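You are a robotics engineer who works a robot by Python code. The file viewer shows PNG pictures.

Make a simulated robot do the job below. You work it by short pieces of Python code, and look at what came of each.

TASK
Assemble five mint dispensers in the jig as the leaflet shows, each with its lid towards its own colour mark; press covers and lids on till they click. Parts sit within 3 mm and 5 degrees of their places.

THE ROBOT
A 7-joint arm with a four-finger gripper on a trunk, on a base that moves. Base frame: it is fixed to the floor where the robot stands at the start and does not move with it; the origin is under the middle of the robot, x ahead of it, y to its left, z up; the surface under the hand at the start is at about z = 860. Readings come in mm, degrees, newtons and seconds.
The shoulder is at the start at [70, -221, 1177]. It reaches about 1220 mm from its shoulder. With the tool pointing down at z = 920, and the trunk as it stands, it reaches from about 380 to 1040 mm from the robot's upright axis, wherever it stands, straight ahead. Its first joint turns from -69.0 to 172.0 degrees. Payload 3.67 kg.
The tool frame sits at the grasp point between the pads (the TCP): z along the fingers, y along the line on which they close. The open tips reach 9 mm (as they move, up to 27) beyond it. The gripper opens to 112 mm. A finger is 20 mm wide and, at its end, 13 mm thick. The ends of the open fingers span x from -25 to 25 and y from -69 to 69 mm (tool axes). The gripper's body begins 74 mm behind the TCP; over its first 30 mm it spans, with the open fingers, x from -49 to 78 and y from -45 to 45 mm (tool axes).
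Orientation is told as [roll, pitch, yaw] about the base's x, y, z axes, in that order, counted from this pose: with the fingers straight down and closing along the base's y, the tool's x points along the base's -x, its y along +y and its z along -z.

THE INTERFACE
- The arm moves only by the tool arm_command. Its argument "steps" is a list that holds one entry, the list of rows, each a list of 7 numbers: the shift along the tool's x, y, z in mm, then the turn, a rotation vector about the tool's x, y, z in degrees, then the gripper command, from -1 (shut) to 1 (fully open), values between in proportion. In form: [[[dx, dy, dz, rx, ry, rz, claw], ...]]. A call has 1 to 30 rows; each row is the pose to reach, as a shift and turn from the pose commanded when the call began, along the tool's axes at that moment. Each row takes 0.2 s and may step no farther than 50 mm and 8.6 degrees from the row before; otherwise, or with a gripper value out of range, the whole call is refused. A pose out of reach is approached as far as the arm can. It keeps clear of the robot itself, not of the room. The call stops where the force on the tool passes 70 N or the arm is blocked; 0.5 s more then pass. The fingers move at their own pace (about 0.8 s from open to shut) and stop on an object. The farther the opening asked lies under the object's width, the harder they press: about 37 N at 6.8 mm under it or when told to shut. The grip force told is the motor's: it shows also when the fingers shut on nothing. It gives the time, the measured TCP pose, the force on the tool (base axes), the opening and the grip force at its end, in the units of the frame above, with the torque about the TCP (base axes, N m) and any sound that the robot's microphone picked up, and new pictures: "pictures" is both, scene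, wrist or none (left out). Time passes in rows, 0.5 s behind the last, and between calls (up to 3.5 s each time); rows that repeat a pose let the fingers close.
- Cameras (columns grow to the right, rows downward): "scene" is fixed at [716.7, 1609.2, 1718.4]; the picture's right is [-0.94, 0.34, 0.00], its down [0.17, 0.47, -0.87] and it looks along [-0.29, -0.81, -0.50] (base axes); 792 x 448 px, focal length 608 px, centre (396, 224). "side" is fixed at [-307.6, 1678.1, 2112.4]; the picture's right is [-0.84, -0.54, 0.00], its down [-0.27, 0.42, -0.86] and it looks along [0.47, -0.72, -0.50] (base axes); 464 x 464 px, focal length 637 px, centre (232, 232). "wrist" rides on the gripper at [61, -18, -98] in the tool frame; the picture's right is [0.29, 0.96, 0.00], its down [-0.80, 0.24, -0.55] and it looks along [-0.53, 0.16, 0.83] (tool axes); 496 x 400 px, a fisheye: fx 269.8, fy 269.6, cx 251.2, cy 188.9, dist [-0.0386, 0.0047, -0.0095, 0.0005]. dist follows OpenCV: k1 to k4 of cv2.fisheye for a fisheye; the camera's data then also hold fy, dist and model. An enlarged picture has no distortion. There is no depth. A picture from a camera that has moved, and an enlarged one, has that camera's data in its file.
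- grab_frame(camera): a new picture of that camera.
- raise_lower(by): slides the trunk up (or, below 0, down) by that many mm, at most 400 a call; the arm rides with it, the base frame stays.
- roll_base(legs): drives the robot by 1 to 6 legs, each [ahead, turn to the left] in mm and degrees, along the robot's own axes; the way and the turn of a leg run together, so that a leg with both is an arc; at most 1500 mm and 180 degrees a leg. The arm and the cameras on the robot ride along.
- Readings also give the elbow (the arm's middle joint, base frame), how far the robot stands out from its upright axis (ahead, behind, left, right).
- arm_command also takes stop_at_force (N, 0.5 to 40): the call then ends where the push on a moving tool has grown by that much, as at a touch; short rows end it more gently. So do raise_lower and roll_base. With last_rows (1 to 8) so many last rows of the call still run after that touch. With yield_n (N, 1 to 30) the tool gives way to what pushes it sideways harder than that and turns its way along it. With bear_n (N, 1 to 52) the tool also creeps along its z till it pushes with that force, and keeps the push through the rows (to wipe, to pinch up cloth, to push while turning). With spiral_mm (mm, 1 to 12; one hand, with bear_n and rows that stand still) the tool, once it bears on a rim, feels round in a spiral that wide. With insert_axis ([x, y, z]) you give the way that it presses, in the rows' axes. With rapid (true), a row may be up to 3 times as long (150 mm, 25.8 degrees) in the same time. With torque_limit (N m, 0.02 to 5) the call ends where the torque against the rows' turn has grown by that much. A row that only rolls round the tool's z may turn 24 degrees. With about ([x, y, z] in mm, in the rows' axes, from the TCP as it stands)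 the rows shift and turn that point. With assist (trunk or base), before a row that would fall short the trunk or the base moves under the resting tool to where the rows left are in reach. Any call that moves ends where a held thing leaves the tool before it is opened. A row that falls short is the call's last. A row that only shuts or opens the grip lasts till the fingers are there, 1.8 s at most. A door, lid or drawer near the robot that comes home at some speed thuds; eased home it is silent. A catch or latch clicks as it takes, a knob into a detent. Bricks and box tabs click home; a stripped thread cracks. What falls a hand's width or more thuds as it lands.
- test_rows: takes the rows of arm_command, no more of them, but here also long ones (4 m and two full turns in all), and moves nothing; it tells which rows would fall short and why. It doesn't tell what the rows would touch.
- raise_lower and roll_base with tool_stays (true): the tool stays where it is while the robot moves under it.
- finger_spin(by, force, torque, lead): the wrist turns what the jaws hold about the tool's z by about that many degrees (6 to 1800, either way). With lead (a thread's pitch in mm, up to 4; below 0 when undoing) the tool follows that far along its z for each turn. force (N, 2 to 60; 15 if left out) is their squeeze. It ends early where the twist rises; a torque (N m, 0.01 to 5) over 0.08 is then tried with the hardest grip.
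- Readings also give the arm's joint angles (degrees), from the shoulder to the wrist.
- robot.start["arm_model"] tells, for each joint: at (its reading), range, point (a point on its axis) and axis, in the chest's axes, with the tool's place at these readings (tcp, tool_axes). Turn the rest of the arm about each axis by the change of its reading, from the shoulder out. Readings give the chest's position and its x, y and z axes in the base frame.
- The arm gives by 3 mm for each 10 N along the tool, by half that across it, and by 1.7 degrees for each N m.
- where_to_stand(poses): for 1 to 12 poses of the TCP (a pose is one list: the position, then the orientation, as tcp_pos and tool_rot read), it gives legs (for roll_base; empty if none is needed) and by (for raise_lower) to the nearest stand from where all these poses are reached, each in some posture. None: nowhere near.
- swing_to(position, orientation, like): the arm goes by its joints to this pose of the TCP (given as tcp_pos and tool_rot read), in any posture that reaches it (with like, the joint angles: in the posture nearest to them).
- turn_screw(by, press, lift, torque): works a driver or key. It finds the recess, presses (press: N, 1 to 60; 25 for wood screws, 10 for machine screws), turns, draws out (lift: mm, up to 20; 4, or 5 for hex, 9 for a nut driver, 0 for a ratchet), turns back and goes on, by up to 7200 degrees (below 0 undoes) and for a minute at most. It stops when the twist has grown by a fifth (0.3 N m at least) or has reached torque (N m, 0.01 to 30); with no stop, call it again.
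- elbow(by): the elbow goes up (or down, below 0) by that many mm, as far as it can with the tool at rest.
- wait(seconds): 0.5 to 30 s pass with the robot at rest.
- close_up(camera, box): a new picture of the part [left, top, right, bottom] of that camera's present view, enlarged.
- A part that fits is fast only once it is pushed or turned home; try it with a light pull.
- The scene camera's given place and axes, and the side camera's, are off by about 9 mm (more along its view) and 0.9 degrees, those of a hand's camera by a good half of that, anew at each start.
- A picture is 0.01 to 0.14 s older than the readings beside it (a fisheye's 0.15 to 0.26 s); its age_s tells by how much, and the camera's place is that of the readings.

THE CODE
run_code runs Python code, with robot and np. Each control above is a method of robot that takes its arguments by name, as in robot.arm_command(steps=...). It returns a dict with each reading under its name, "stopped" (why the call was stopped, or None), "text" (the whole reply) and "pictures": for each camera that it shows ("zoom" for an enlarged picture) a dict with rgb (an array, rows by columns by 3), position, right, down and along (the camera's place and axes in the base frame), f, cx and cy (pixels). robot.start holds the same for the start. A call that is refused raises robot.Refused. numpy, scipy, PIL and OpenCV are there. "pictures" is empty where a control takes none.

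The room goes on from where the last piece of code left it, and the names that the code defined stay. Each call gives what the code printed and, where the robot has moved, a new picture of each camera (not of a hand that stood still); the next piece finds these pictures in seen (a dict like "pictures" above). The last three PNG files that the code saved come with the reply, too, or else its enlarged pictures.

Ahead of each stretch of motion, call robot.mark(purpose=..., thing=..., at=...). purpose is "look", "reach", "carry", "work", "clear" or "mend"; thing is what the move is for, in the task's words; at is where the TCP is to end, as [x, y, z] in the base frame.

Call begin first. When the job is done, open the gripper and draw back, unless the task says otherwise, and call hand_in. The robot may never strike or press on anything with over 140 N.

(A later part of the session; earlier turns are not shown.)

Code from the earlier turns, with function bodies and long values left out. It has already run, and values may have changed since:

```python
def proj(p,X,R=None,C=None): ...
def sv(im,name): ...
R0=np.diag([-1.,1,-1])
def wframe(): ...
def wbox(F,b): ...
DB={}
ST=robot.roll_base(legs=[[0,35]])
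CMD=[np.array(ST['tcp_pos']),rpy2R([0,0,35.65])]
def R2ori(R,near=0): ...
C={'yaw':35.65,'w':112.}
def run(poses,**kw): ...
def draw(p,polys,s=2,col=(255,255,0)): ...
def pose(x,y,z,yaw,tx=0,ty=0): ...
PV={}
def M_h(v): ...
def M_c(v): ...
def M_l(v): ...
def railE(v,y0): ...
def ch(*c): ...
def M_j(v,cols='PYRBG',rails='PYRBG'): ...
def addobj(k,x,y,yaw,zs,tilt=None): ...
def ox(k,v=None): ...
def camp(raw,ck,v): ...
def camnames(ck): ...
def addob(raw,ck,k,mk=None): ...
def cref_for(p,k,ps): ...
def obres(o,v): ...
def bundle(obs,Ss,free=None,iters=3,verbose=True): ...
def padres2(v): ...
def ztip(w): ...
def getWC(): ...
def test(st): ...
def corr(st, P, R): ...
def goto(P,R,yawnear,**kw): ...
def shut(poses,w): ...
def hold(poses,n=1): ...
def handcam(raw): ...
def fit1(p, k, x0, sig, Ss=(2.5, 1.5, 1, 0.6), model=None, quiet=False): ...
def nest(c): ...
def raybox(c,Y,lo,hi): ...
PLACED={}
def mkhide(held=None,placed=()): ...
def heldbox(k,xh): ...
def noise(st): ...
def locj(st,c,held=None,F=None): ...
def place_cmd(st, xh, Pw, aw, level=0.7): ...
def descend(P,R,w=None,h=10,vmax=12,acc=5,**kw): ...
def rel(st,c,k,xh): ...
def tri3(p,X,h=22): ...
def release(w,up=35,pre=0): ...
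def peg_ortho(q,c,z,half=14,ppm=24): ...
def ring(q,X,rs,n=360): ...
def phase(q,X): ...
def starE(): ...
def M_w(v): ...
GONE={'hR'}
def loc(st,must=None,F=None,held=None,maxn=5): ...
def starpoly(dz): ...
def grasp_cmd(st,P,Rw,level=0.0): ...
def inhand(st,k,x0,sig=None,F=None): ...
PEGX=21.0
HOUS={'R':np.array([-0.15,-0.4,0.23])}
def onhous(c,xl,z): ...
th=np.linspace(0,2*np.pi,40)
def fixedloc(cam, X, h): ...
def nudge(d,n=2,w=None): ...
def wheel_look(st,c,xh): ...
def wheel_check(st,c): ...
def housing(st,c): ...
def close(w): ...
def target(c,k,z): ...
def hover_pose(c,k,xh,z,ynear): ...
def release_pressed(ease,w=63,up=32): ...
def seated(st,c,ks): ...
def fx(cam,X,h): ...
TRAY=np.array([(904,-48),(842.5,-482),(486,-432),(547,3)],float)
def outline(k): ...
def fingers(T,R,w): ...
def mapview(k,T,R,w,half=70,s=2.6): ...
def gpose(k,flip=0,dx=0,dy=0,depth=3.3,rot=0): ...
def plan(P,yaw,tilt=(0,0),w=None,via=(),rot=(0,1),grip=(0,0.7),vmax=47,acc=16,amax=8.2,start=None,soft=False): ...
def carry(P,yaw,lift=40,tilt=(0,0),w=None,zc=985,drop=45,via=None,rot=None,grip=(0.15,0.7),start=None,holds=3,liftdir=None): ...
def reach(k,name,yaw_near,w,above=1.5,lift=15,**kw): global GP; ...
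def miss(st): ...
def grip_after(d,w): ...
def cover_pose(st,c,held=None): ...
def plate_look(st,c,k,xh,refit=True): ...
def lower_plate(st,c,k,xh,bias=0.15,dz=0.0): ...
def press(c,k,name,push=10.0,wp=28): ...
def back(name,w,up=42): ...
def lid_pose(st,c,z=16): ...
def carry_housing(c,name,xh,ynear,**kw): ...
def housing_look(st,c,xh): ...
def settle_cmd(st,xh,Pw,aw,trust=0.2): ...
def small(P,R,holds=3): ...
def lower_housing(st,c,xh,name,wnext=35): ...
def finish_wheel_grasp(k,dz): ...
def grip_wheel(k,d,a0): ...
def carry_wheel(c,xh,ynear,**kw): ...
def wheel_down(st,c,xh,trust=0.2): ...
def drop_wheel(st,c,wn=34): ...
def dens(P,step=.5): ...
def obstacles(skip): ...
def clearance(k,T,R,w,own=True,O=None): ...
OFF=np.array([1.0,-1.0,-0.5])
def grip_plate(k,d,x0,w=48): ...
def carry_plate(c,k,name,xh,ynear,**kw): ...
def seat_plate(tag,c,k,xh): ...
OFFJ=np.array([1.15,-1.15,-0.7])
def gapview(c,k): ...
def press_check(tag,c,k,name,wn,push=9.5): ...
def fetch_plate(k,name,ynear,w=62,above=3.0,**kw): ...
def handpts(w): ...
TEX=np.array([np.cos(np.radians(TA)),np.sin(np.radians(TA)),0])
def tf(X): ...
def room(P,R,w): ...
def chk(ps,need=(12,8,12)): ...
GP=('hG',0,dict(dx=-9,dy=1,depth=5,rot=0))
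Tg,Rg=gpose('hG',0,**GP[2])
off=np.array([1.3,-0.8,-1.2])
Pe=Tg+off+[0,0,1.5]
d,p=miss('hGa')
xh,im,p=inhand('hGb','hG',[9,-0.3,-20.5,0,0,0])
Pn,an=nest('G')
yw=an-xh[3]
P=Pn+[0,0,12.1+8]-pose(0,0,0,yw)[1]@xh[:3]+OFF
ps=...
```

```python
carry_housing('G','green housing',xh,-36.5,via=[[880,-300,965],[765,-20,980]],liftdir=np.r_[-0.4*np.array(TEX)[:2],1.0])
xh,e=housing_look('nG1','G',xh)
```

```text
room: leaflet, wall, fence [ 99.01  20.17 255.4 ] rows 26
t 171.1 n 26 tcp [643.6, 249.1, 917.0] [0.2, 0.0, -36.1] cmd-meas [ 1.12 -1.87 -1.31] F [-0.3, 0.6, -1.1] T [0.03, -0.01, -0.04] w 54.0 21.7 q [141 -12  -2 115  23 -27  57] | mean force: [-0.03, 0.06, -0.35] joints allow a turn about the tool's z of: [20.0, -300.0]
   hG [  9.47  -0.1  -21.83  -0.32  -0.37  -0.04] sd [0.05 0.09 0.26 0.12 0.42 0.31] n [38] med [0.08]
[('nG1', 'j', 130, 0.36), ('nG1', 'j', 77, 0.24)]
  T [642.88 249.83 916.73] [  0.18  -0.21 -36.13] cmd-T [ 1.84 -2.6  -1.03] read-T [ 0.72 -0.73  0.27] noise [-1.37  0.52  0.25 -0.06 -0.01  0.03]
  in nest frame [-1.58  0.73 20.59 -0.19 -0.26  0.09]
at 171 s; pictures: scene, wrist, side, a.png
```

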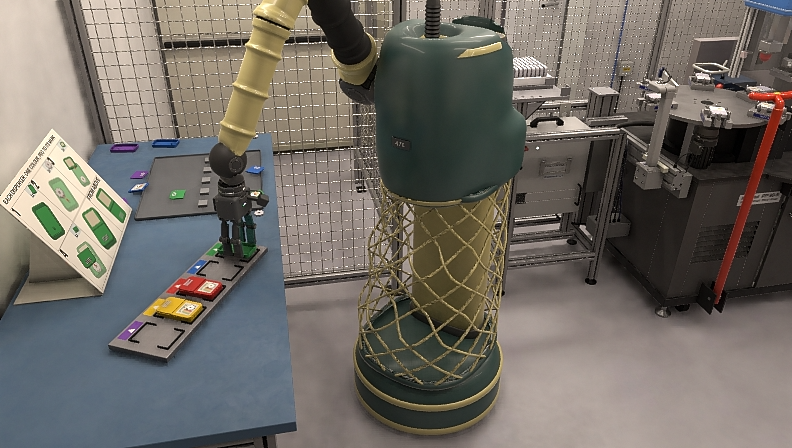

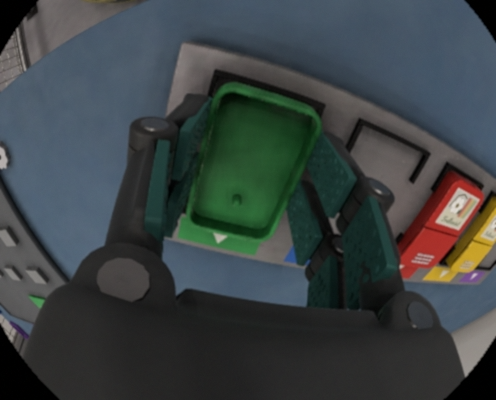

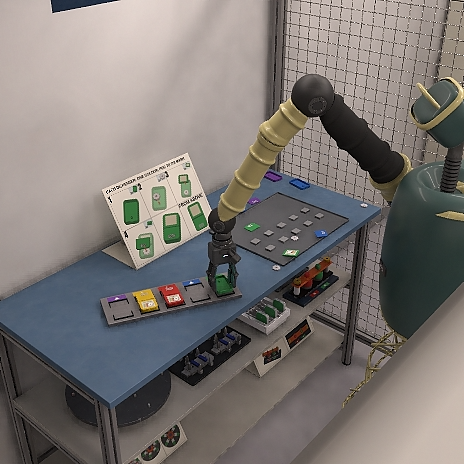

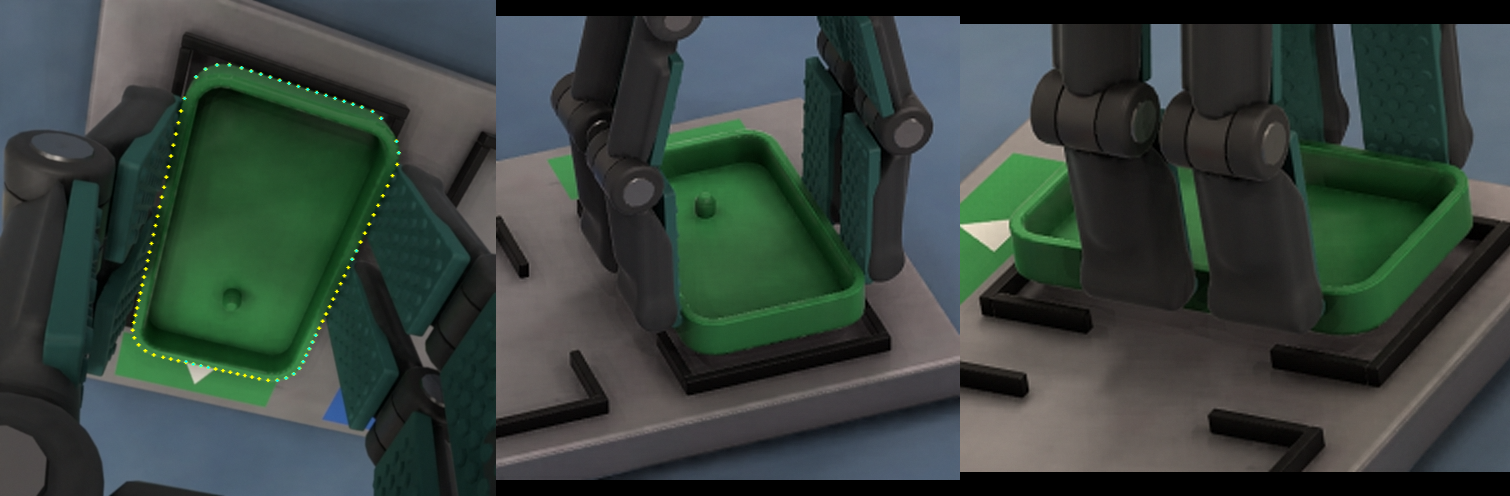

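```python
Pn,an=nest('G'); P,R=settle_cmd('nG1',xh,Pn+[0,0,17.7],an); print(P-CMD[0]); run(small(P,R)); xh,e=housing_look('nG2','G',xh)
```

```text
[ 0.3  -0.36 -2.75]
t 172.4 n 6 tcp [642.9, 247.6, 913.6] [0.2, 0.0, -36.1] cmd-meas [ 2.12 -0.73 -0.66] F [0.8, -0.3, 0.5] T [-0.01, 0.01, 0.0] w 54.0 21.8 q [140 -12  -2 115  23 -27  56] | mean force: [-0.23, 0.07, -0.11] joints allow a turn about the tool's z of: [20.0, -300.0]
   hG [  9.49  -0.1  -21.73  -0.31  -0.52   0.07] sd [0.05 0.09 0.26 0.12 0.46 0.3 ] n [37] med [0.06]
[('nG2', 'j', 127, 0.38), ('nG2', 'j', 72, 0.31)]
  T [643.05 248.18 914.36] [  0.08  -0.17 -36.2 ] cmd-T [ 1.96 -1.3  -1.42] read-T [-0.15 -0.58 -0.76] noise [-0.52  0.24  0.45 -0.05 -0.02  0.08]
  in nest frame [-0.46 -0.55 18.31 -0.44 -0.11  0.03]
at 172 s; pictures: scene, wrist, side, a.png
```

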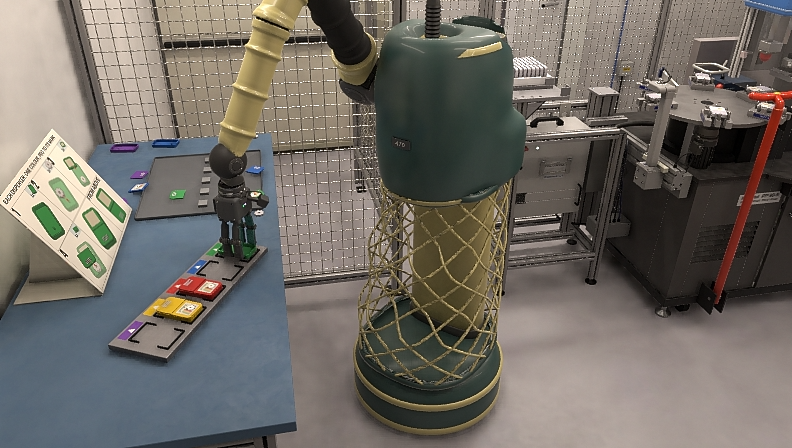

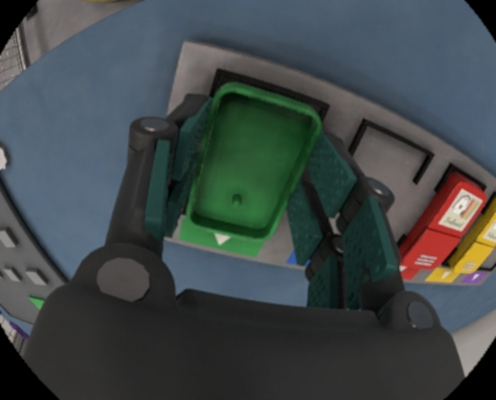

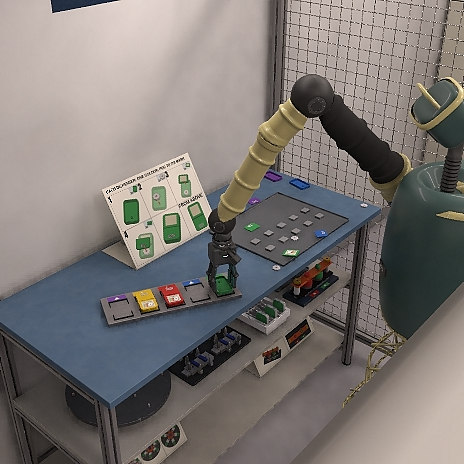

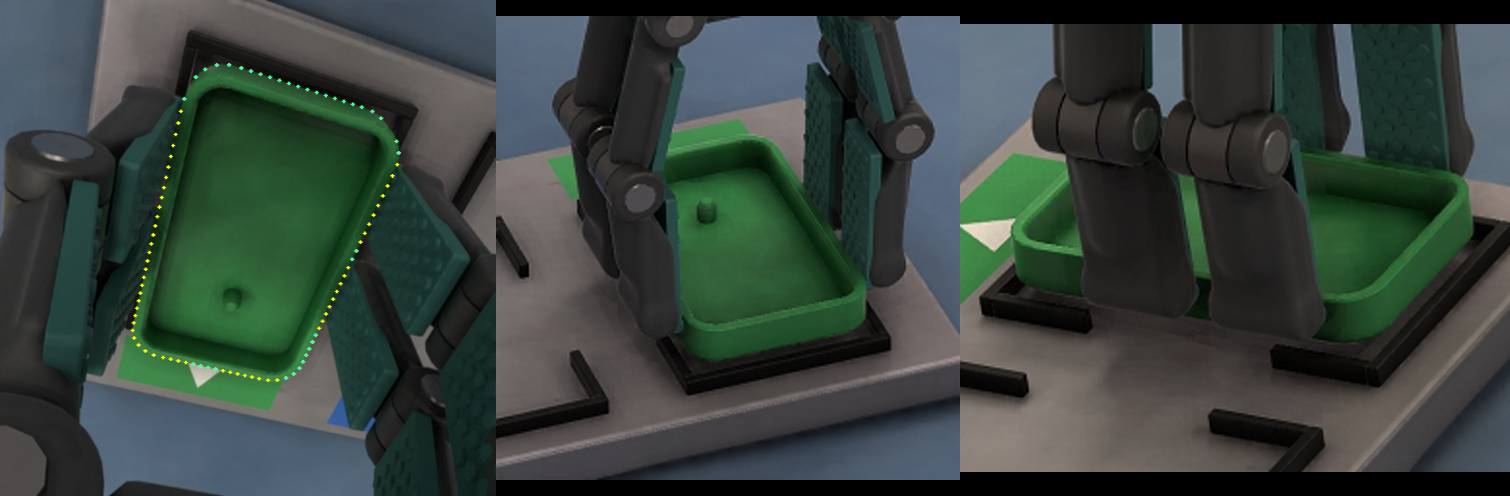

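```python
ok=lower_housing('nG2','G',xh,'green housing'); print(ok,HOUS)
for rot in range(0,180,15):
    T,R=gpose('w4',0,depth=2.4,rot=rot); print(rot,R2ori(R,-36)[0].round(1),clearance('w4',T,R,35,own=False))
```

```text
t 173.9 n 7 tcp [643.6, 248.7, 908.8] [0.1, 0.0, -36.1] cmd-meas [ 1.98 -1.69 -2.87] F [-1.0, 0.8, 5.5] T [-0.06, 0.07, -0.03] w 54.0 21.6 q [140 -11  -2 115  23 -27  56] | mean force: [-0.84, 0.12, 5.27] joints allow a turn about the tool's z of: [20.0, -300.0]
   hG [  9.64  -0.25 -20.28  -0.94  -2.1   -1.  ] sd [0.06 0.12 0.27 0.13 0.55 0.33] n [40] med [0.33]
[('nG2d', 'j', 125, 0.36), ('nG2d', 'j', 68, 0.25)]
  T [643.86 248.17 908.08] [  0.12  -0.28 -36.16] cmd-T [ 1.72 -1.16 -2.15] read-T [-0.26  0.53  0.72] noise [-0.32 -0.25 -0.16 -0.09 -0.    0.06]
  in nest frame [ 0.38 -0.2  13.5  -1.96 -1.31 -0.55]
False {'R': array([ 0.5 ,  0.08, -0.16]), 'Y': array([-0.09,  0.16, -0.78])}
0 3.9 {'rim': -6.0}
15 18.9 {'rim': -6.3}
30 33.9 {'rim': -6.3}
45 48.9 {'rim': -6.2}
60 63.9 {'rim': -6.3}
75 78.9 {'rim': -1.8}
90 93.9 {'rim': -3.0}
105 108.9 {'rim': -6.1}
120 123.9 {'rim': -6.2}
135 138.9 {'rim': -6.3}
150 -206.1 {'rim': -6.3}
165 -191.1 {'rim': -6.3}
at 174 s; pictures: scene, wrist, side, a.png
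```

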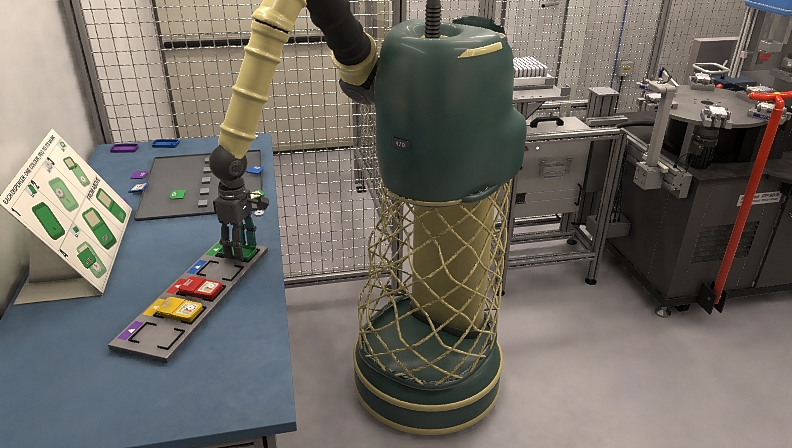

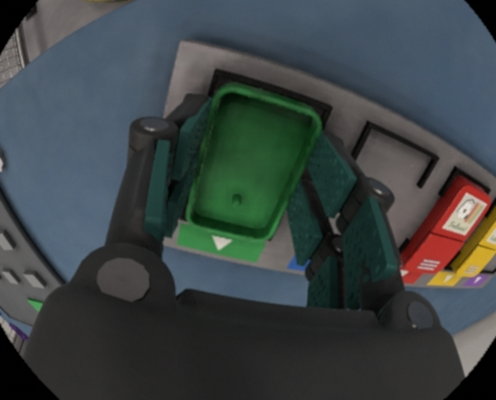

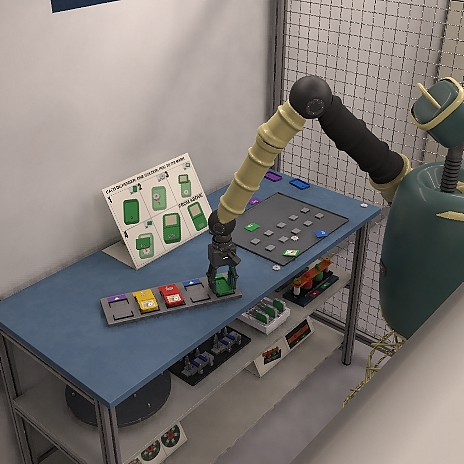

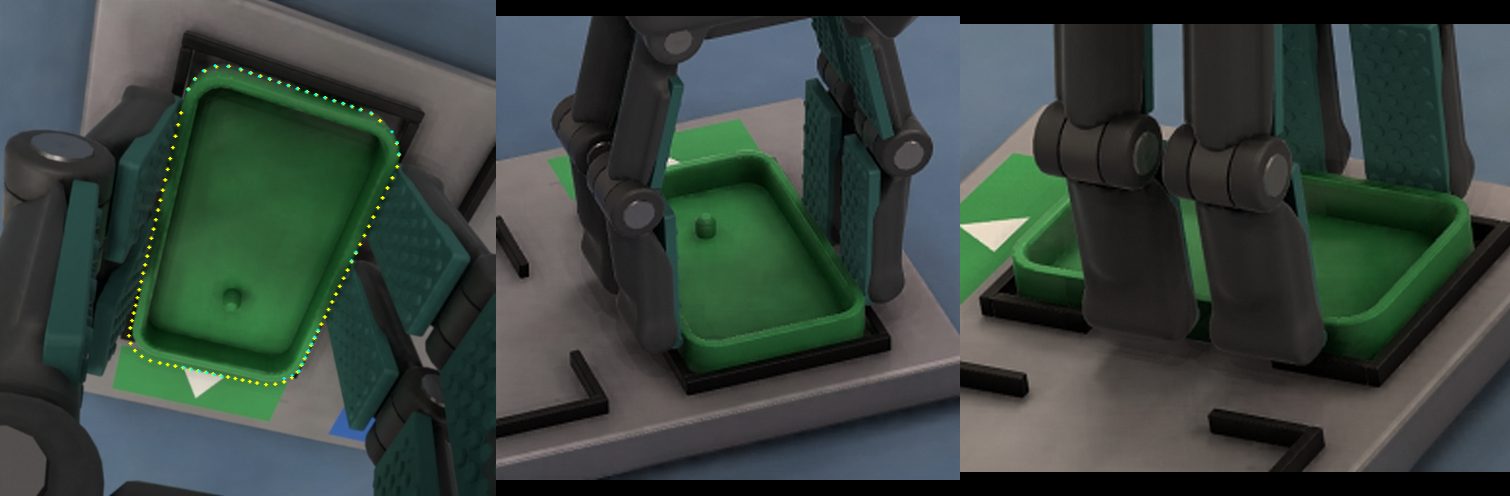

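```python
c='G'; Pn,an=nest(c)
robot.mark(purpose='clear',thing='green housing',at=list(map(float,CMD[0]-OFF+[0,0,32])))
run(hold(release(64,32),2)); PLACED[c]=13; locj('nG2e',c); HOUS[c],q=housing('nG2e',c); sv(tri3(q,Pn+[0,0,10],20),'a.png'); print(HOUS)
ims=[]
for rot in(75,90,45,0):
    T,R=gpose('w4',0,depth=2.4,rot=rot); ims.append(mapview('w4',T,R,35))
sv(np.hstack(ims),'b.png'); print(ox('w4'),TRAY)
```

```text
t 176.5 n 7 tcp [644.8, 246.4, 940.1] [0.2, 0.0, -36.1] cmd-meas [ 0.78  0.61 -2.17] F [0.1, 0.0, 0.1] T [-0.06, 0.03, 0.02] w 63.6 0.1 q [143 -12  -3 115  23 -30  57] | mean force: [-0.02, -0.41, 0.25] joints allow a turn about the tool's z of: [10.0, -300.0]
[('nG2e', 'j', 165, 0.31), ('nG2e', 'j', 102, 0.13)]
  T [644.02 247.52 939.46] [  0.15  -0.31 -36.22] cmd-T [ 1.56 -0.51 -1.54] read-T [ 0.78 -1.12  0.64] noise [-0.51 -0.55  0.69 -0.05 -0.01  0.06]
   hG [651.45 242.56 886.74 -36.45  -0.06  -0.02] sd [0.14 0.1  0.17 0.09 0.23 0.24] n [76] med [0.19]
  housing G [ 0.07 -0.05  0.08] top 12.398384576596527
{'R': array([ 0.5 ,  0.08, -0.16]), 'Y': array([-0.09,  0.16, -0.78]), 'G': array([ 0.07, -0.05,  0.08])}
[565.83  25.16 864.11   3.89   0.     0.  ] [[ 904.   -48. ]
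 [ 842.5 -482. ]
 [ 486.  -432. ]
 [ 547.     3. ]]
at 177 s; pictures: scene, wrist, side, a.png, b.png
```

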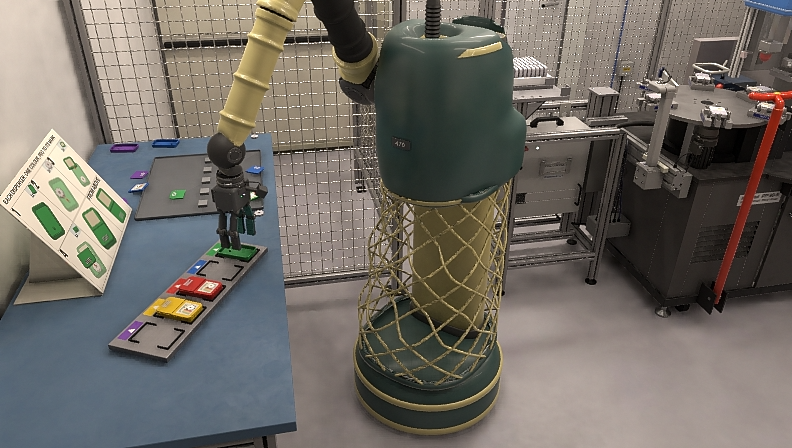

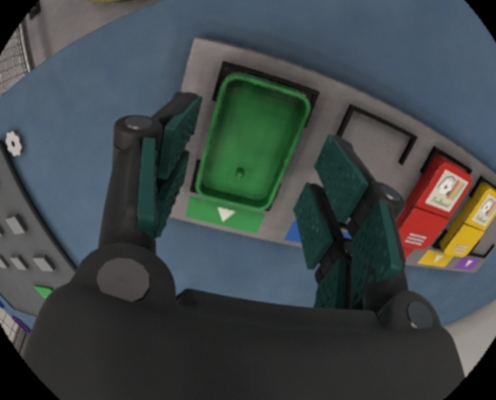

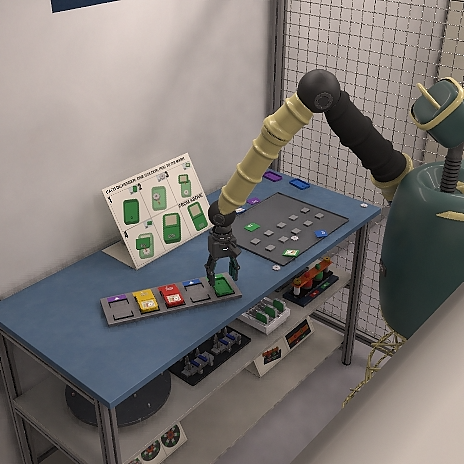

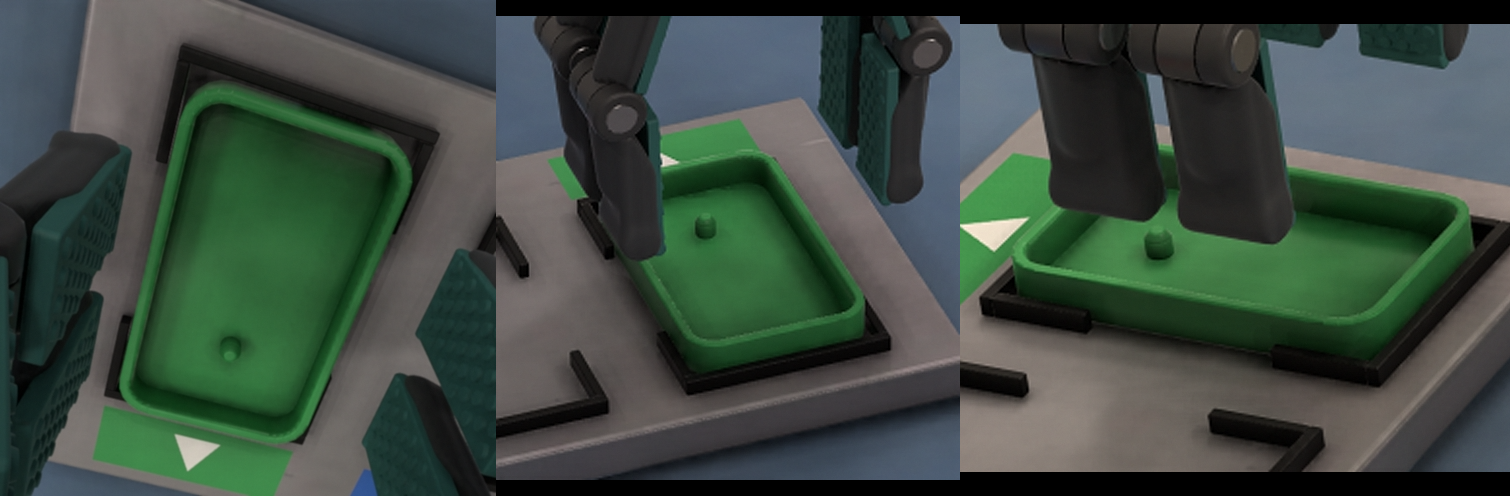

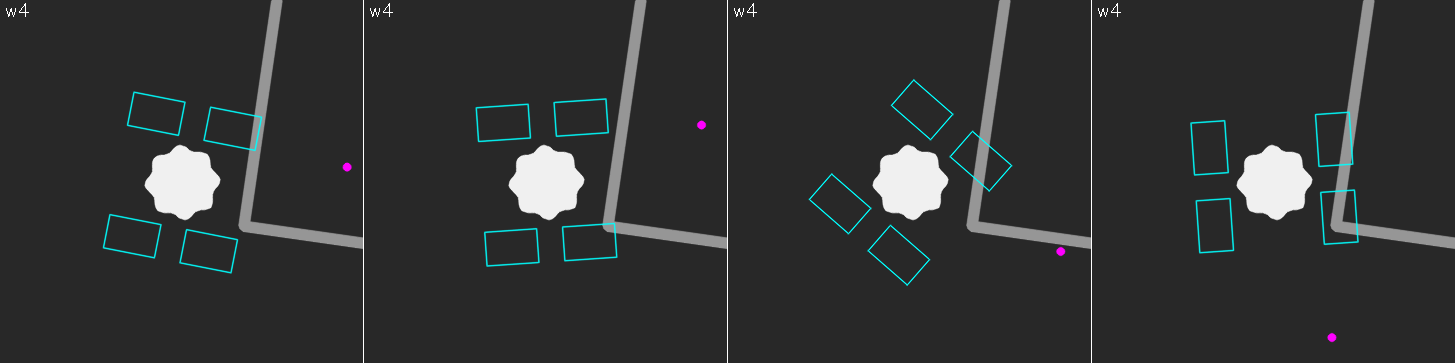

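```python
ims=[]
for k,rot,dx in(('w4',67.5,15),('w4',67.5,13),('w4',112.5,15)):
    T,R=gpose(k,0,depth=2.4,rot=rot,dx=dx); ims.append(mapview(k,T,R,35)); print(k,rot,dx,R2ori(R,70)[0],clearance(k,T,R,35),clearance(k,T,R,26,own=False))
for rot in np.arange(22.5,360,45):
    T,R=gpose('w3',0,depth=2.4,rot=rot,dx=15); print('w3',rot,R2ori(R,30)[0].round(1),clearance('w3',T,R,35))
T,R=gpose('w3',0,depth=2.4,rot=135); ims.append(mapview('w3',T,R,35))
sv(np.hstack(ims),'b.png')
```

```text
w4 67.5 15 71.39167842406965 {'rim': 9.3, 'w4': 4.1} {'rim': 10.1}
w4 67.5 13 71.39167842406965 {'rim': 7.3, 'w4': 4.1} {'rim': 8.1}
w4 112.5 15 116.39167842406965 {'rim': 1.5, 'w4': 4.1} {'rim': 1.9}
w3 22.5 35.1 {'post': -5.3, 'w3': 4.1}
w3 67.5 80.1 {'post': -3.0, 'w3': 4.1}
w3 112.5 125.1 {'post': -3.9, 'w3': 4.1}
w3 157.5 170.1 {'post': -1.3, 'w3': 4.1}
w3 202.5 -144.9 {'post': -0.5, 'w3': 4.1}
w3 247.5 -99.9 {'post': -6.2, 'w3': 4.1}
w3 292.5 -54.9 {'post': -3.9, 'w3': 4.1}
w3 337.5 -9.9 {'post': -5.7, 'w3': 4.1}
at 177 s; pictures: b.png
```

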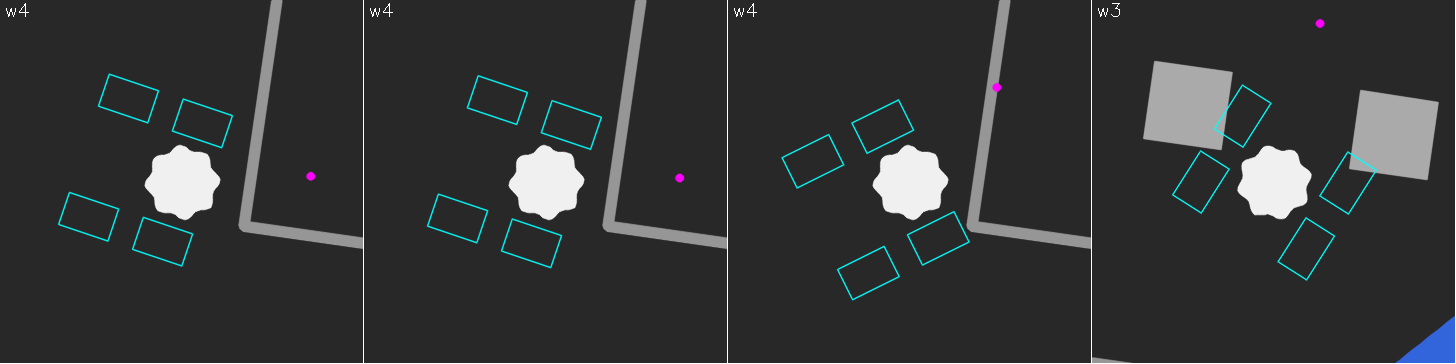

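```python
reach('w4','wheel',71,35,above=5,depth=2.4,rot=67.5,dx=14.5)
d,p=miss('w4a'); sv(tri3(p,ox('w4')[:3]+[0,0,5],13),'a.png')
```

```text
grasp [570.45  38.9  888.61] 71.39167842406965 [0. 0.]
  room: leaflet, wall, fence [263.33 492.52 616.74] rows 22
t 181.0 n 22 tcp [569.3, 39.1, 894.2] [-0.2, 0.0, 71.5] cmd-meas [ 2.15 -1.2  -1.09] F [0.7, -1.4, -0.3] T [0.01, 0.0, -0.01] w 35.0 0.1 q [147  10  -7 138 -33  -9 -14] | mean force: [-0.06, 0.32, -0.07] joints allow a turn about the tool's z of: [240.0, -200.0]
[('w4a', 'w4', 80, 0.5)]
  T [571.28  40.04 893.72] [ 0.01 -0.05 71.17] cmd-T [ 0.17 -2.14 -0.61] read-T [-1.98 -0.94  0.48] noise [ 0.02  1.4  -0.34  0.03  0.   -0.02] sd [0.17 0.17 0.23]
  miss (hand axes) [-1.34  0.48 -5.11] rot [-0.01  0.05  0.43]
   w4 [565.83  25.11 864.23   4.25  -0.1   -0.07] sd [0.03 0.12 0.33 0.23 0.61 0.62] n [80] med [0.45]
  free fit - map [ 0.   -0.04  0.12  0.16 -0.1  -0.07]
at 181 s; pictures: scene, wrist, side, a.png
```

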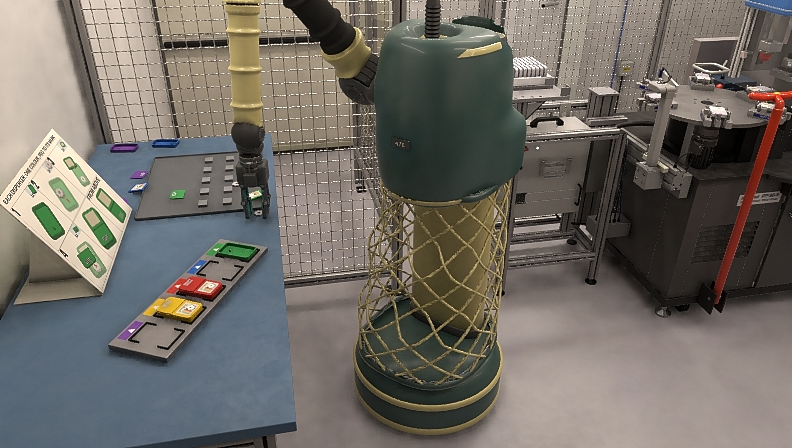

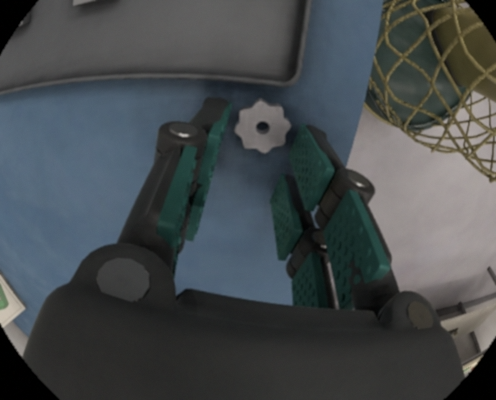

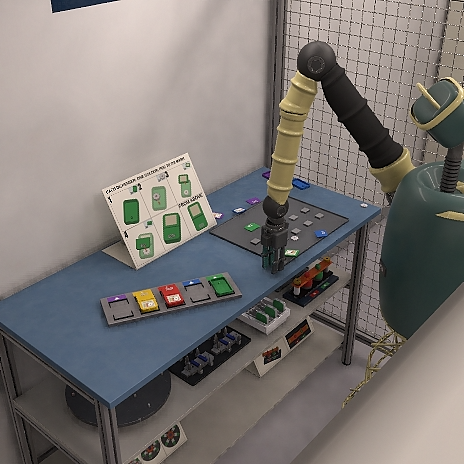

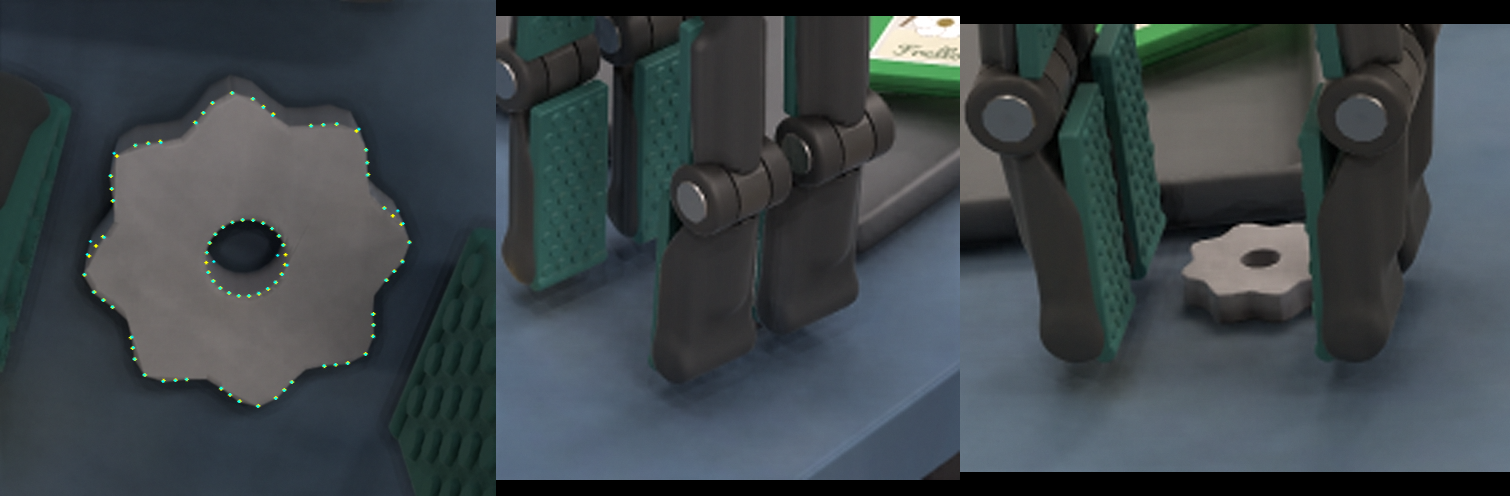

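```python
GP[2]['depth']=2.7
d,p=finish_wheel_grasp('w4',-5.3)
if np.linalg.norm(d)<2.2 and abs(ST['force'][2])<3:
    run(grip_after([0,0,d[2]] if abs(d[2])>.6 else [0,0,0],22)); GONE.add('w4')
    xh,im,p=inhand('w4c','w4',[-14.5,0,-24.2,-67.5,0,0],[.7,.3,1,4,1,1]); p2=dict(p); p2['rgb']=im; sv(tri3(p2,ox('w4')[:3]+[0,0,5],13),'a.png')
```

```text
t 182.3 n 6 tcp [570.3, 37.3, 888.9] [-0.1, -0.2, 71.4] cmd-meas [ 0.69  0.05 -1.09] F [0.3, -0.4, 0.1] T [0.01, 0.0, -0.02] w 35.0 0.0 q [146  10  -7 138 -34  -8 -14] | mean force: [0.29, -0.18, -0.32] joints allow a turn about the tool's z of: [250.0, -200.0]
[('w4b', 'w4', 80, 0.5)]
  T [570.92  38.72 888.53] [ 0.02 -0.19 71.3 ] cmd-T [ 0.07 -1.38 -0.73] read-T [-0.62 -1.42  0.37] noise [ 0.63 -0.75 -0.18 -0.02 -0.01 -0.03] sd [0.16 0.16 0.22]
  miss (hand axes) [ 0.02  0.58 -0.23] rot [-0.02  0.19  0.42]
   w4 [565.82  25.18 864.06   4.41   0.02  -0.2 ] sd [0.03 0.13 0.32 0.24 0.58 0.59] n [80] med [0.47]
  free fit - map [-0.01  0.02 -0.04  0.19  0.02 -0.2 ]
t 183.2 n 1 tcp [569.9, 37.2, 888.7] [-0.1, -0.2, 71.4] cmd-meas [ 1.09  0.15 -0.89] F [0.6, -0.7, 0.3] T [-0.02, -0.01, 0.0] w 27.0 21.8 q [146  10  -7 138 -34  -8 -14] | mean force: [-0.04, 0.02, 0.1] joints allow a turn about the tool's z of: [250.0, -200.0]
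   w4 [-14.7   -0.05 -24.24 -67.55  -0.23   0.13] sd [0.13 0.07 0.38 0.24 0.56 0.58] n [62] med [0.51]
at 183 s; pictures: scene, wrist, side, a.png
```

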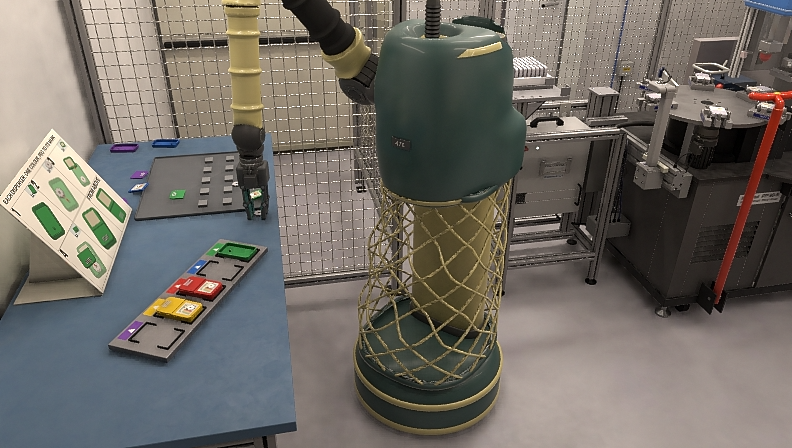

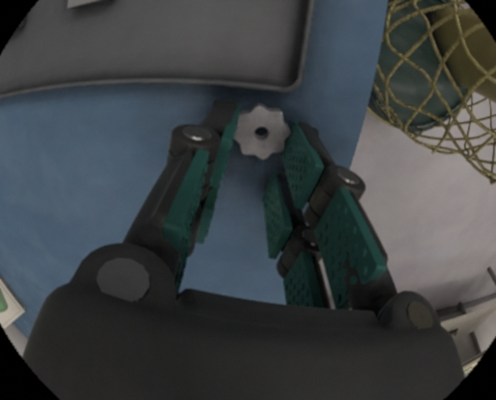

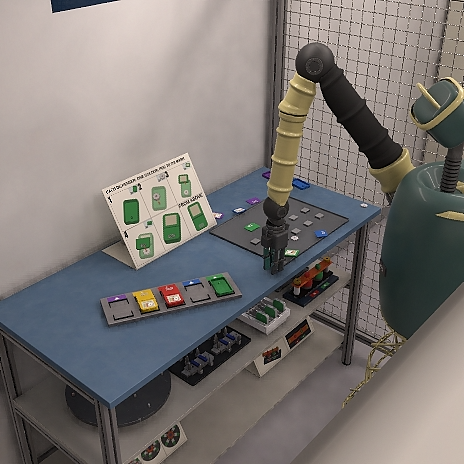

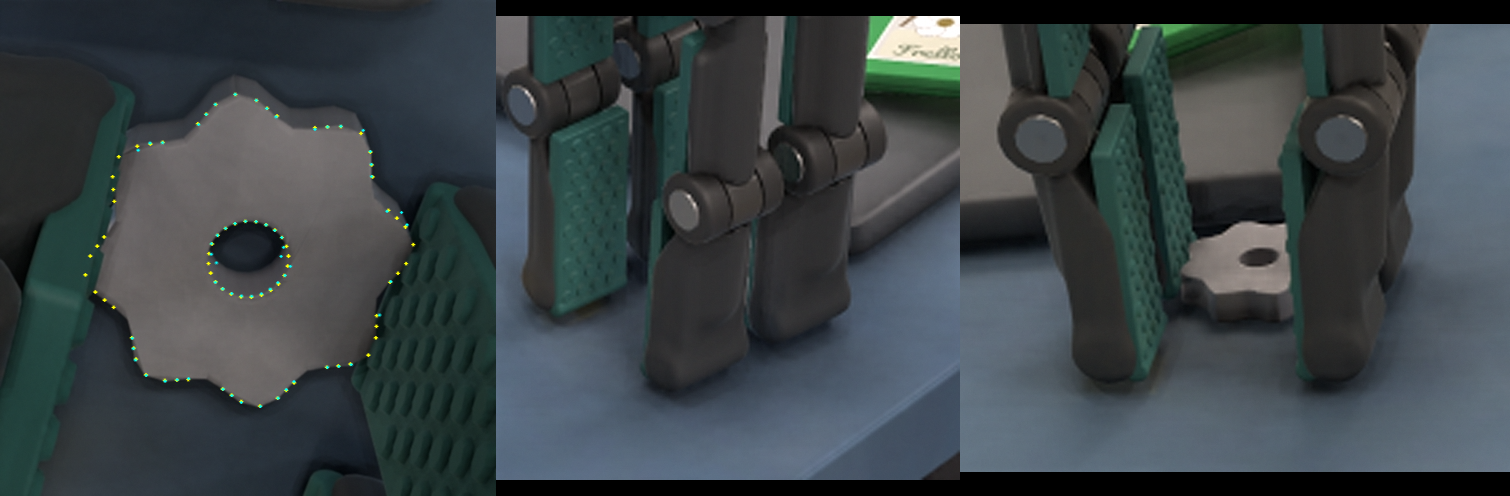

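```python
def carry_wheel(c,xh,ynear,**kw):
    Pp,ap=onhous(c,PEGX,40.2); yw=ynear+(ap-xh[3]-ynear+22.5)%45-22.5
    P=Pp+[0,0,4.5]-pose(0,0,0,yw)[1]@[xh[0],xh[1],0]+OFFJ
    ps=chk(carry(P,yw,**kw)); robot.mark(purpose='carry',thing='wheel',at=list(map(float,P-OFFJ-[0,0,4.5]))); run(ps)
def wheel_look(st,c,xh):
    F=wframe(); locj(st,c,heldbox('w',xh),F); e=rel(st,c,'w1',xh)
    uv=proj(handcam(F),np.array(xh[:3],float)); p=wbox(F,[int(uv[0]-32),int(uv[1]-32),int(uv[0]+32),int(uv[1]+32)]); q=camp(p,st,PV); Pk,_=onhous(c,PEGX,8.7); Pn,an=nest(c); Rj=pose(0,0,0,an)[1]
    T,Rt=test(st); d=Pk-(T+Rt@R0@(xh[:3]-[0,0,6])); print('  peg - hole',Rj.T@d)
    p2=dict(p); p2['rgb']=draw(q,[Pk+np.c_[1.4*np.cos(th),1.4*np.sin(th),0*th]],1); return d,p2
carry_wheel('G',xh,72)
x2,im,p=inhand('wG1','w4',xh,[.7,.3,1,4,1,1]); d,p2=wheel_look('wG1','G',xh); sv(tri3(p2,onhous('G',PEGX,14)[0],14),'a.png')
```

```text
room: leaflet, wall, fence [238.72 466.   616.13] rows 15
t 186.3 n 15 tcp [673.3, 245.0, 919.7] [0.3, 0.1, 76.1] cmd-meas [-0.33 -1.79 -1.36] F [1.0, -0.6, 0.0] T [-0.03, -0.03, -0.03] w 27.0 21.6 q [138   9  10 112 -27 -30 -15] | mean force: [-0.31, 0.25, 0.28] joints allow a turn about the tool's z of: [140.0, -190.0]
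   w4 [-16.15  -0.77 -22.52 -67.25   1.85  -4.92] sd [0.11 0.07 0.34 0.24 0.68 0.7 ] n [53] med [2.55]
[('wG1', 'j', 100, 0.15), ('wG1', 'j', 89, 0.18), ('wG1', 'j', 48, 0.16)]
  T [672.89 244.24 917.96] [ 0.37  0.03 76.05] cmd-T [ 0.08 -1.03  0.39] read-T [0.41 0.76 1.74] noise [-0.73 -0.1  -1.02 -0.   -0.    0.12]
  in nest frame [21.85  0.44 19.39 -0.1   0.19 45.03]
  peg - hole [-0.75 -0.44 -4.69]
at 186 s; pictures: scene, wrist, side, a.png
```

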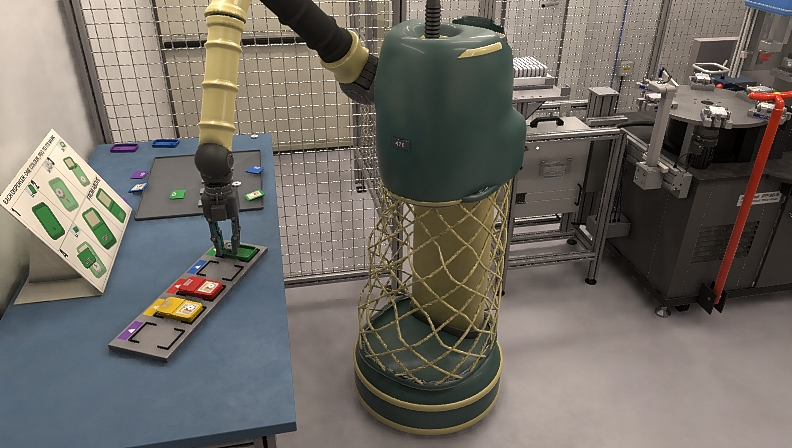

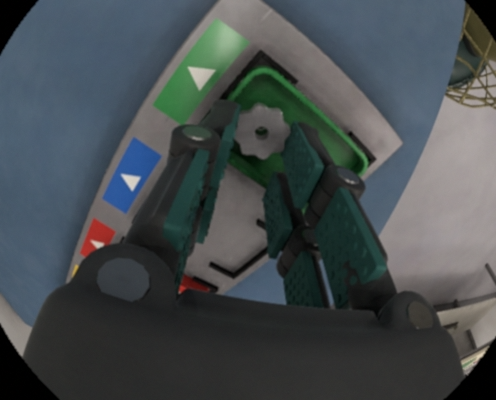

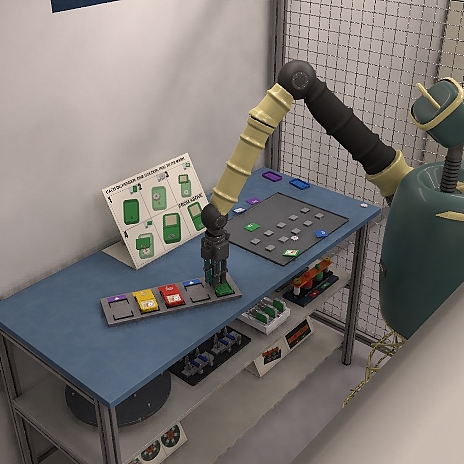

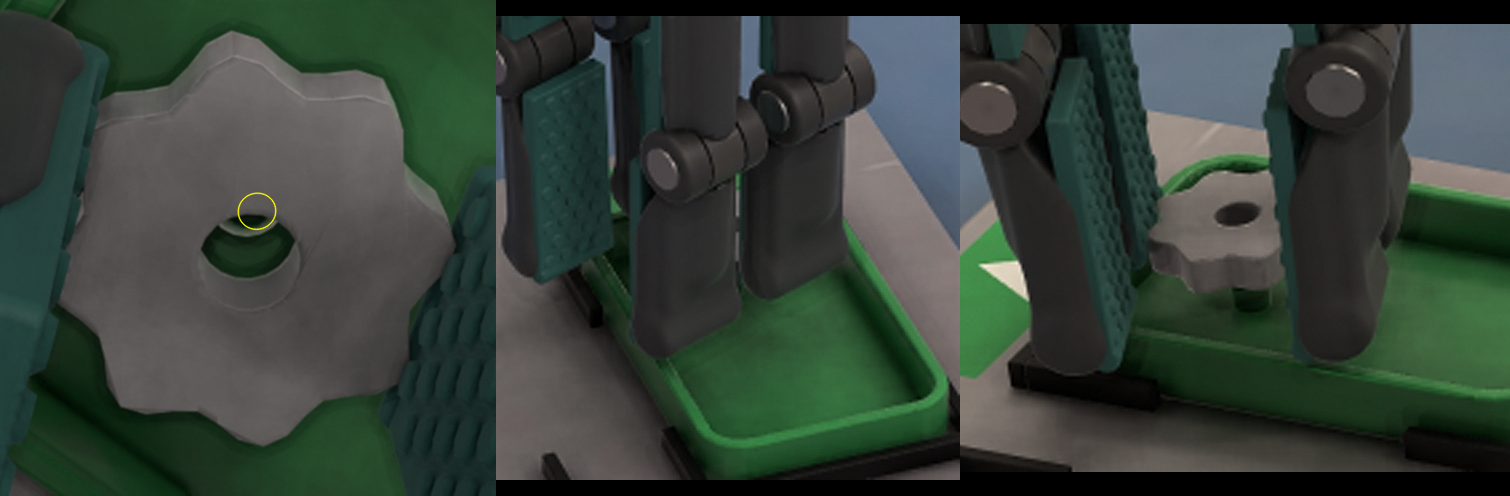

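```python
wheel_down('wG1','G',xh,trust=0.5); d,p2=wheel_look('wG2','G',xh); sv(tri3(p2,onhous('G',PEGX,14)[0],14),'a.png')
```

```text
shift [-0.33  0.03 -3.69]
t 187.6 n 6 tcp [670.8, 244.2, 916.0] [0.3, 0.1, 76.1] cmd-meas [ 1.84 -0.96 -1.34] F [-0.2, 0.4, 0.0] T [-0.01, -0.02, 0.03] w 27.0 21.7 q [138   9  10 112 -27 -30 -15] | mean force: [0.6, 0.16, -0.14] joints allow a turn about the tool's z of: [140.0, -190.0]
[('wG2', 'j', 95, 0.16), ('wG2', 'j', 84, 0.2), ('wG2', 'j', 46, 0.18)]
  T [671.31 243.6  915.26] [ 0.38 -0.01 76.05] cmd-T [ 1.32 -0.36 -0.6 ] read-T [-0.51  0.6   0.74] noise [-0.9  -0.92 -0.37 -0.04 -0.01  0.1 ]
  in nest frame [20.96 -1.   16.68 -0.05  0.18 45.03]
  peg - hole [ 0.15  0.99 -1.98]
at 188 s; pictures: scene, wrist, side, a.png
```

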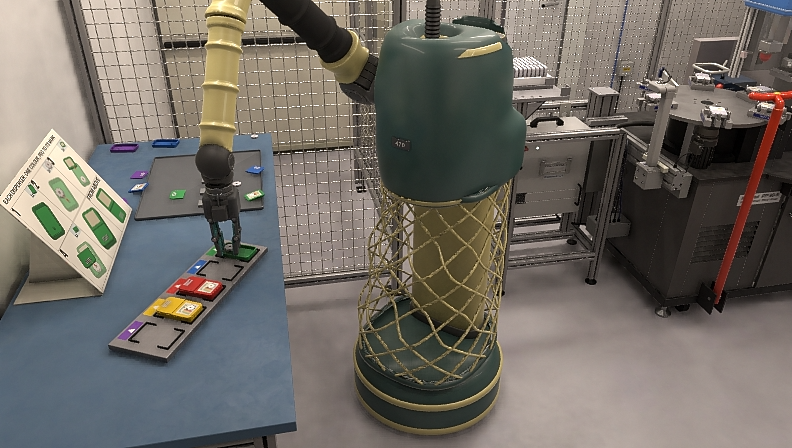

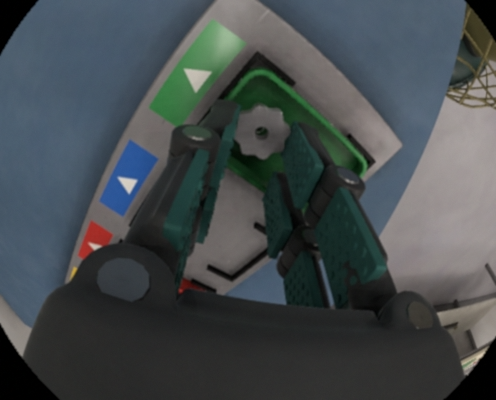

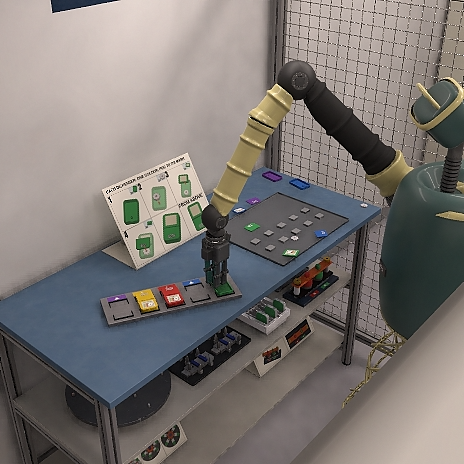

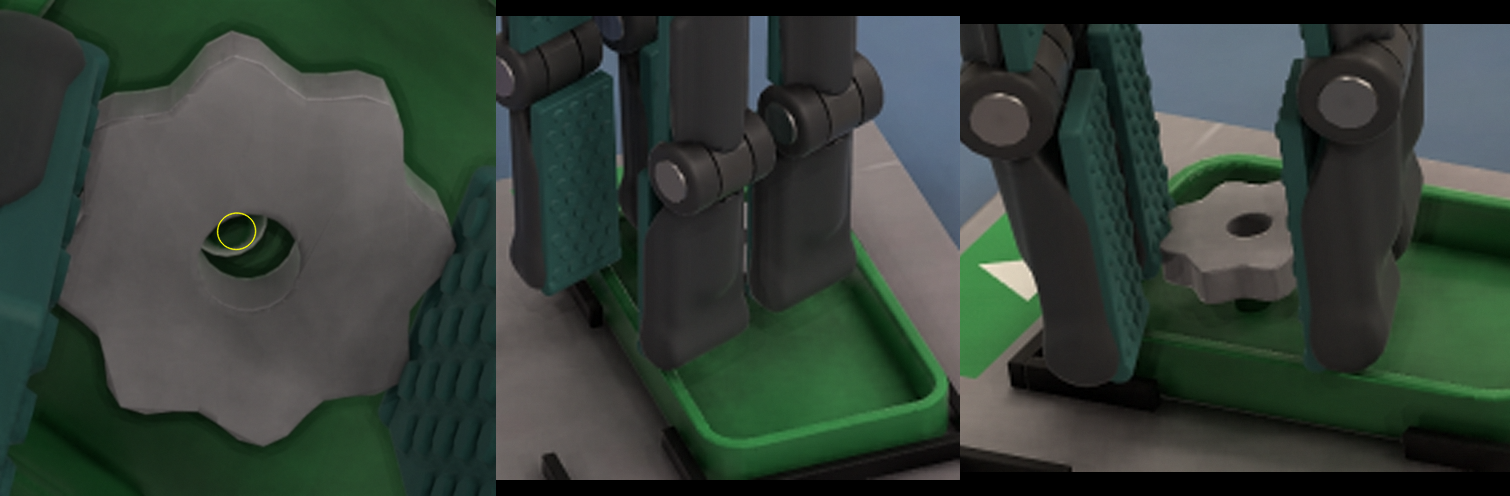

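```python
run(nudge([d[0]*.85,d[1]*.85,-0.7])); d,p2=wheel_look('wG3','G',xh); sv(tri3(p2,onhous('G',PEGX,14)[0],14),'b.png')
def drop_wheel(st,c,wn=34,wo=30):
    robot.mark(purpose='clear',thing='wheel',at=list(map(float,CMD[0]-OFF+[0,0,32])))
    P,R,yw=CMD[0].copy(),CMD[1],C['yaw']; ps=[(P,R,wo,yw)]
    run(hold(ps+plan(P+[0,0,32],yw,(0,0),wn,start=ps[0],vmax=20,acc=8,soft=True,grip=(.3,.8)),1))
    p=wheel_check(st,c); h,q=housing(st,c); sv(tri3(p,onhous(c,PEGX,12)[0],14),'a.png'); return h
if np.linalg.norm(d[:2])<0.8: h=drop_wheel('wG4','G',50,33)
```

```text
t 188.5 n 4 tcp [671.8, 245.1, 914.6] [0.2, 0.1, 76.1] cmd-meas [ 1.44 -1.26 -0.64] F [-1.3, 0.6, 1.5] T [-0.01, 0.02, -0.02] w 27.0 21.5 q [138   9  10 112 -27 -30 -15] | mean force: [-0.55, 0.1, 1.29] joints allow a turn about the tool's z of: [140.0, -190.0]
[('wG3', 'j', 102, 0.11), ('wG3', 'j', 87, 0.19), ('wG3', 'j', 48, 0.19)]
  T [671.57 245.25 914.53] [ 0.28  0.03 76.05] cmd-T [ 1.67 -1.41 -0.57] read-T [ 0.23 -0.15  0.07] noise [-0.38  0.65 -0.03  0.01 -0.02  0.07]
  in nest frame [20.23  0.48 15.95 -0.13  0.11 45.03]
  peg - hole [ 0.86 -0.49 -1.25]
at 189 s; pictures: scene, wrist, side, b.png
```

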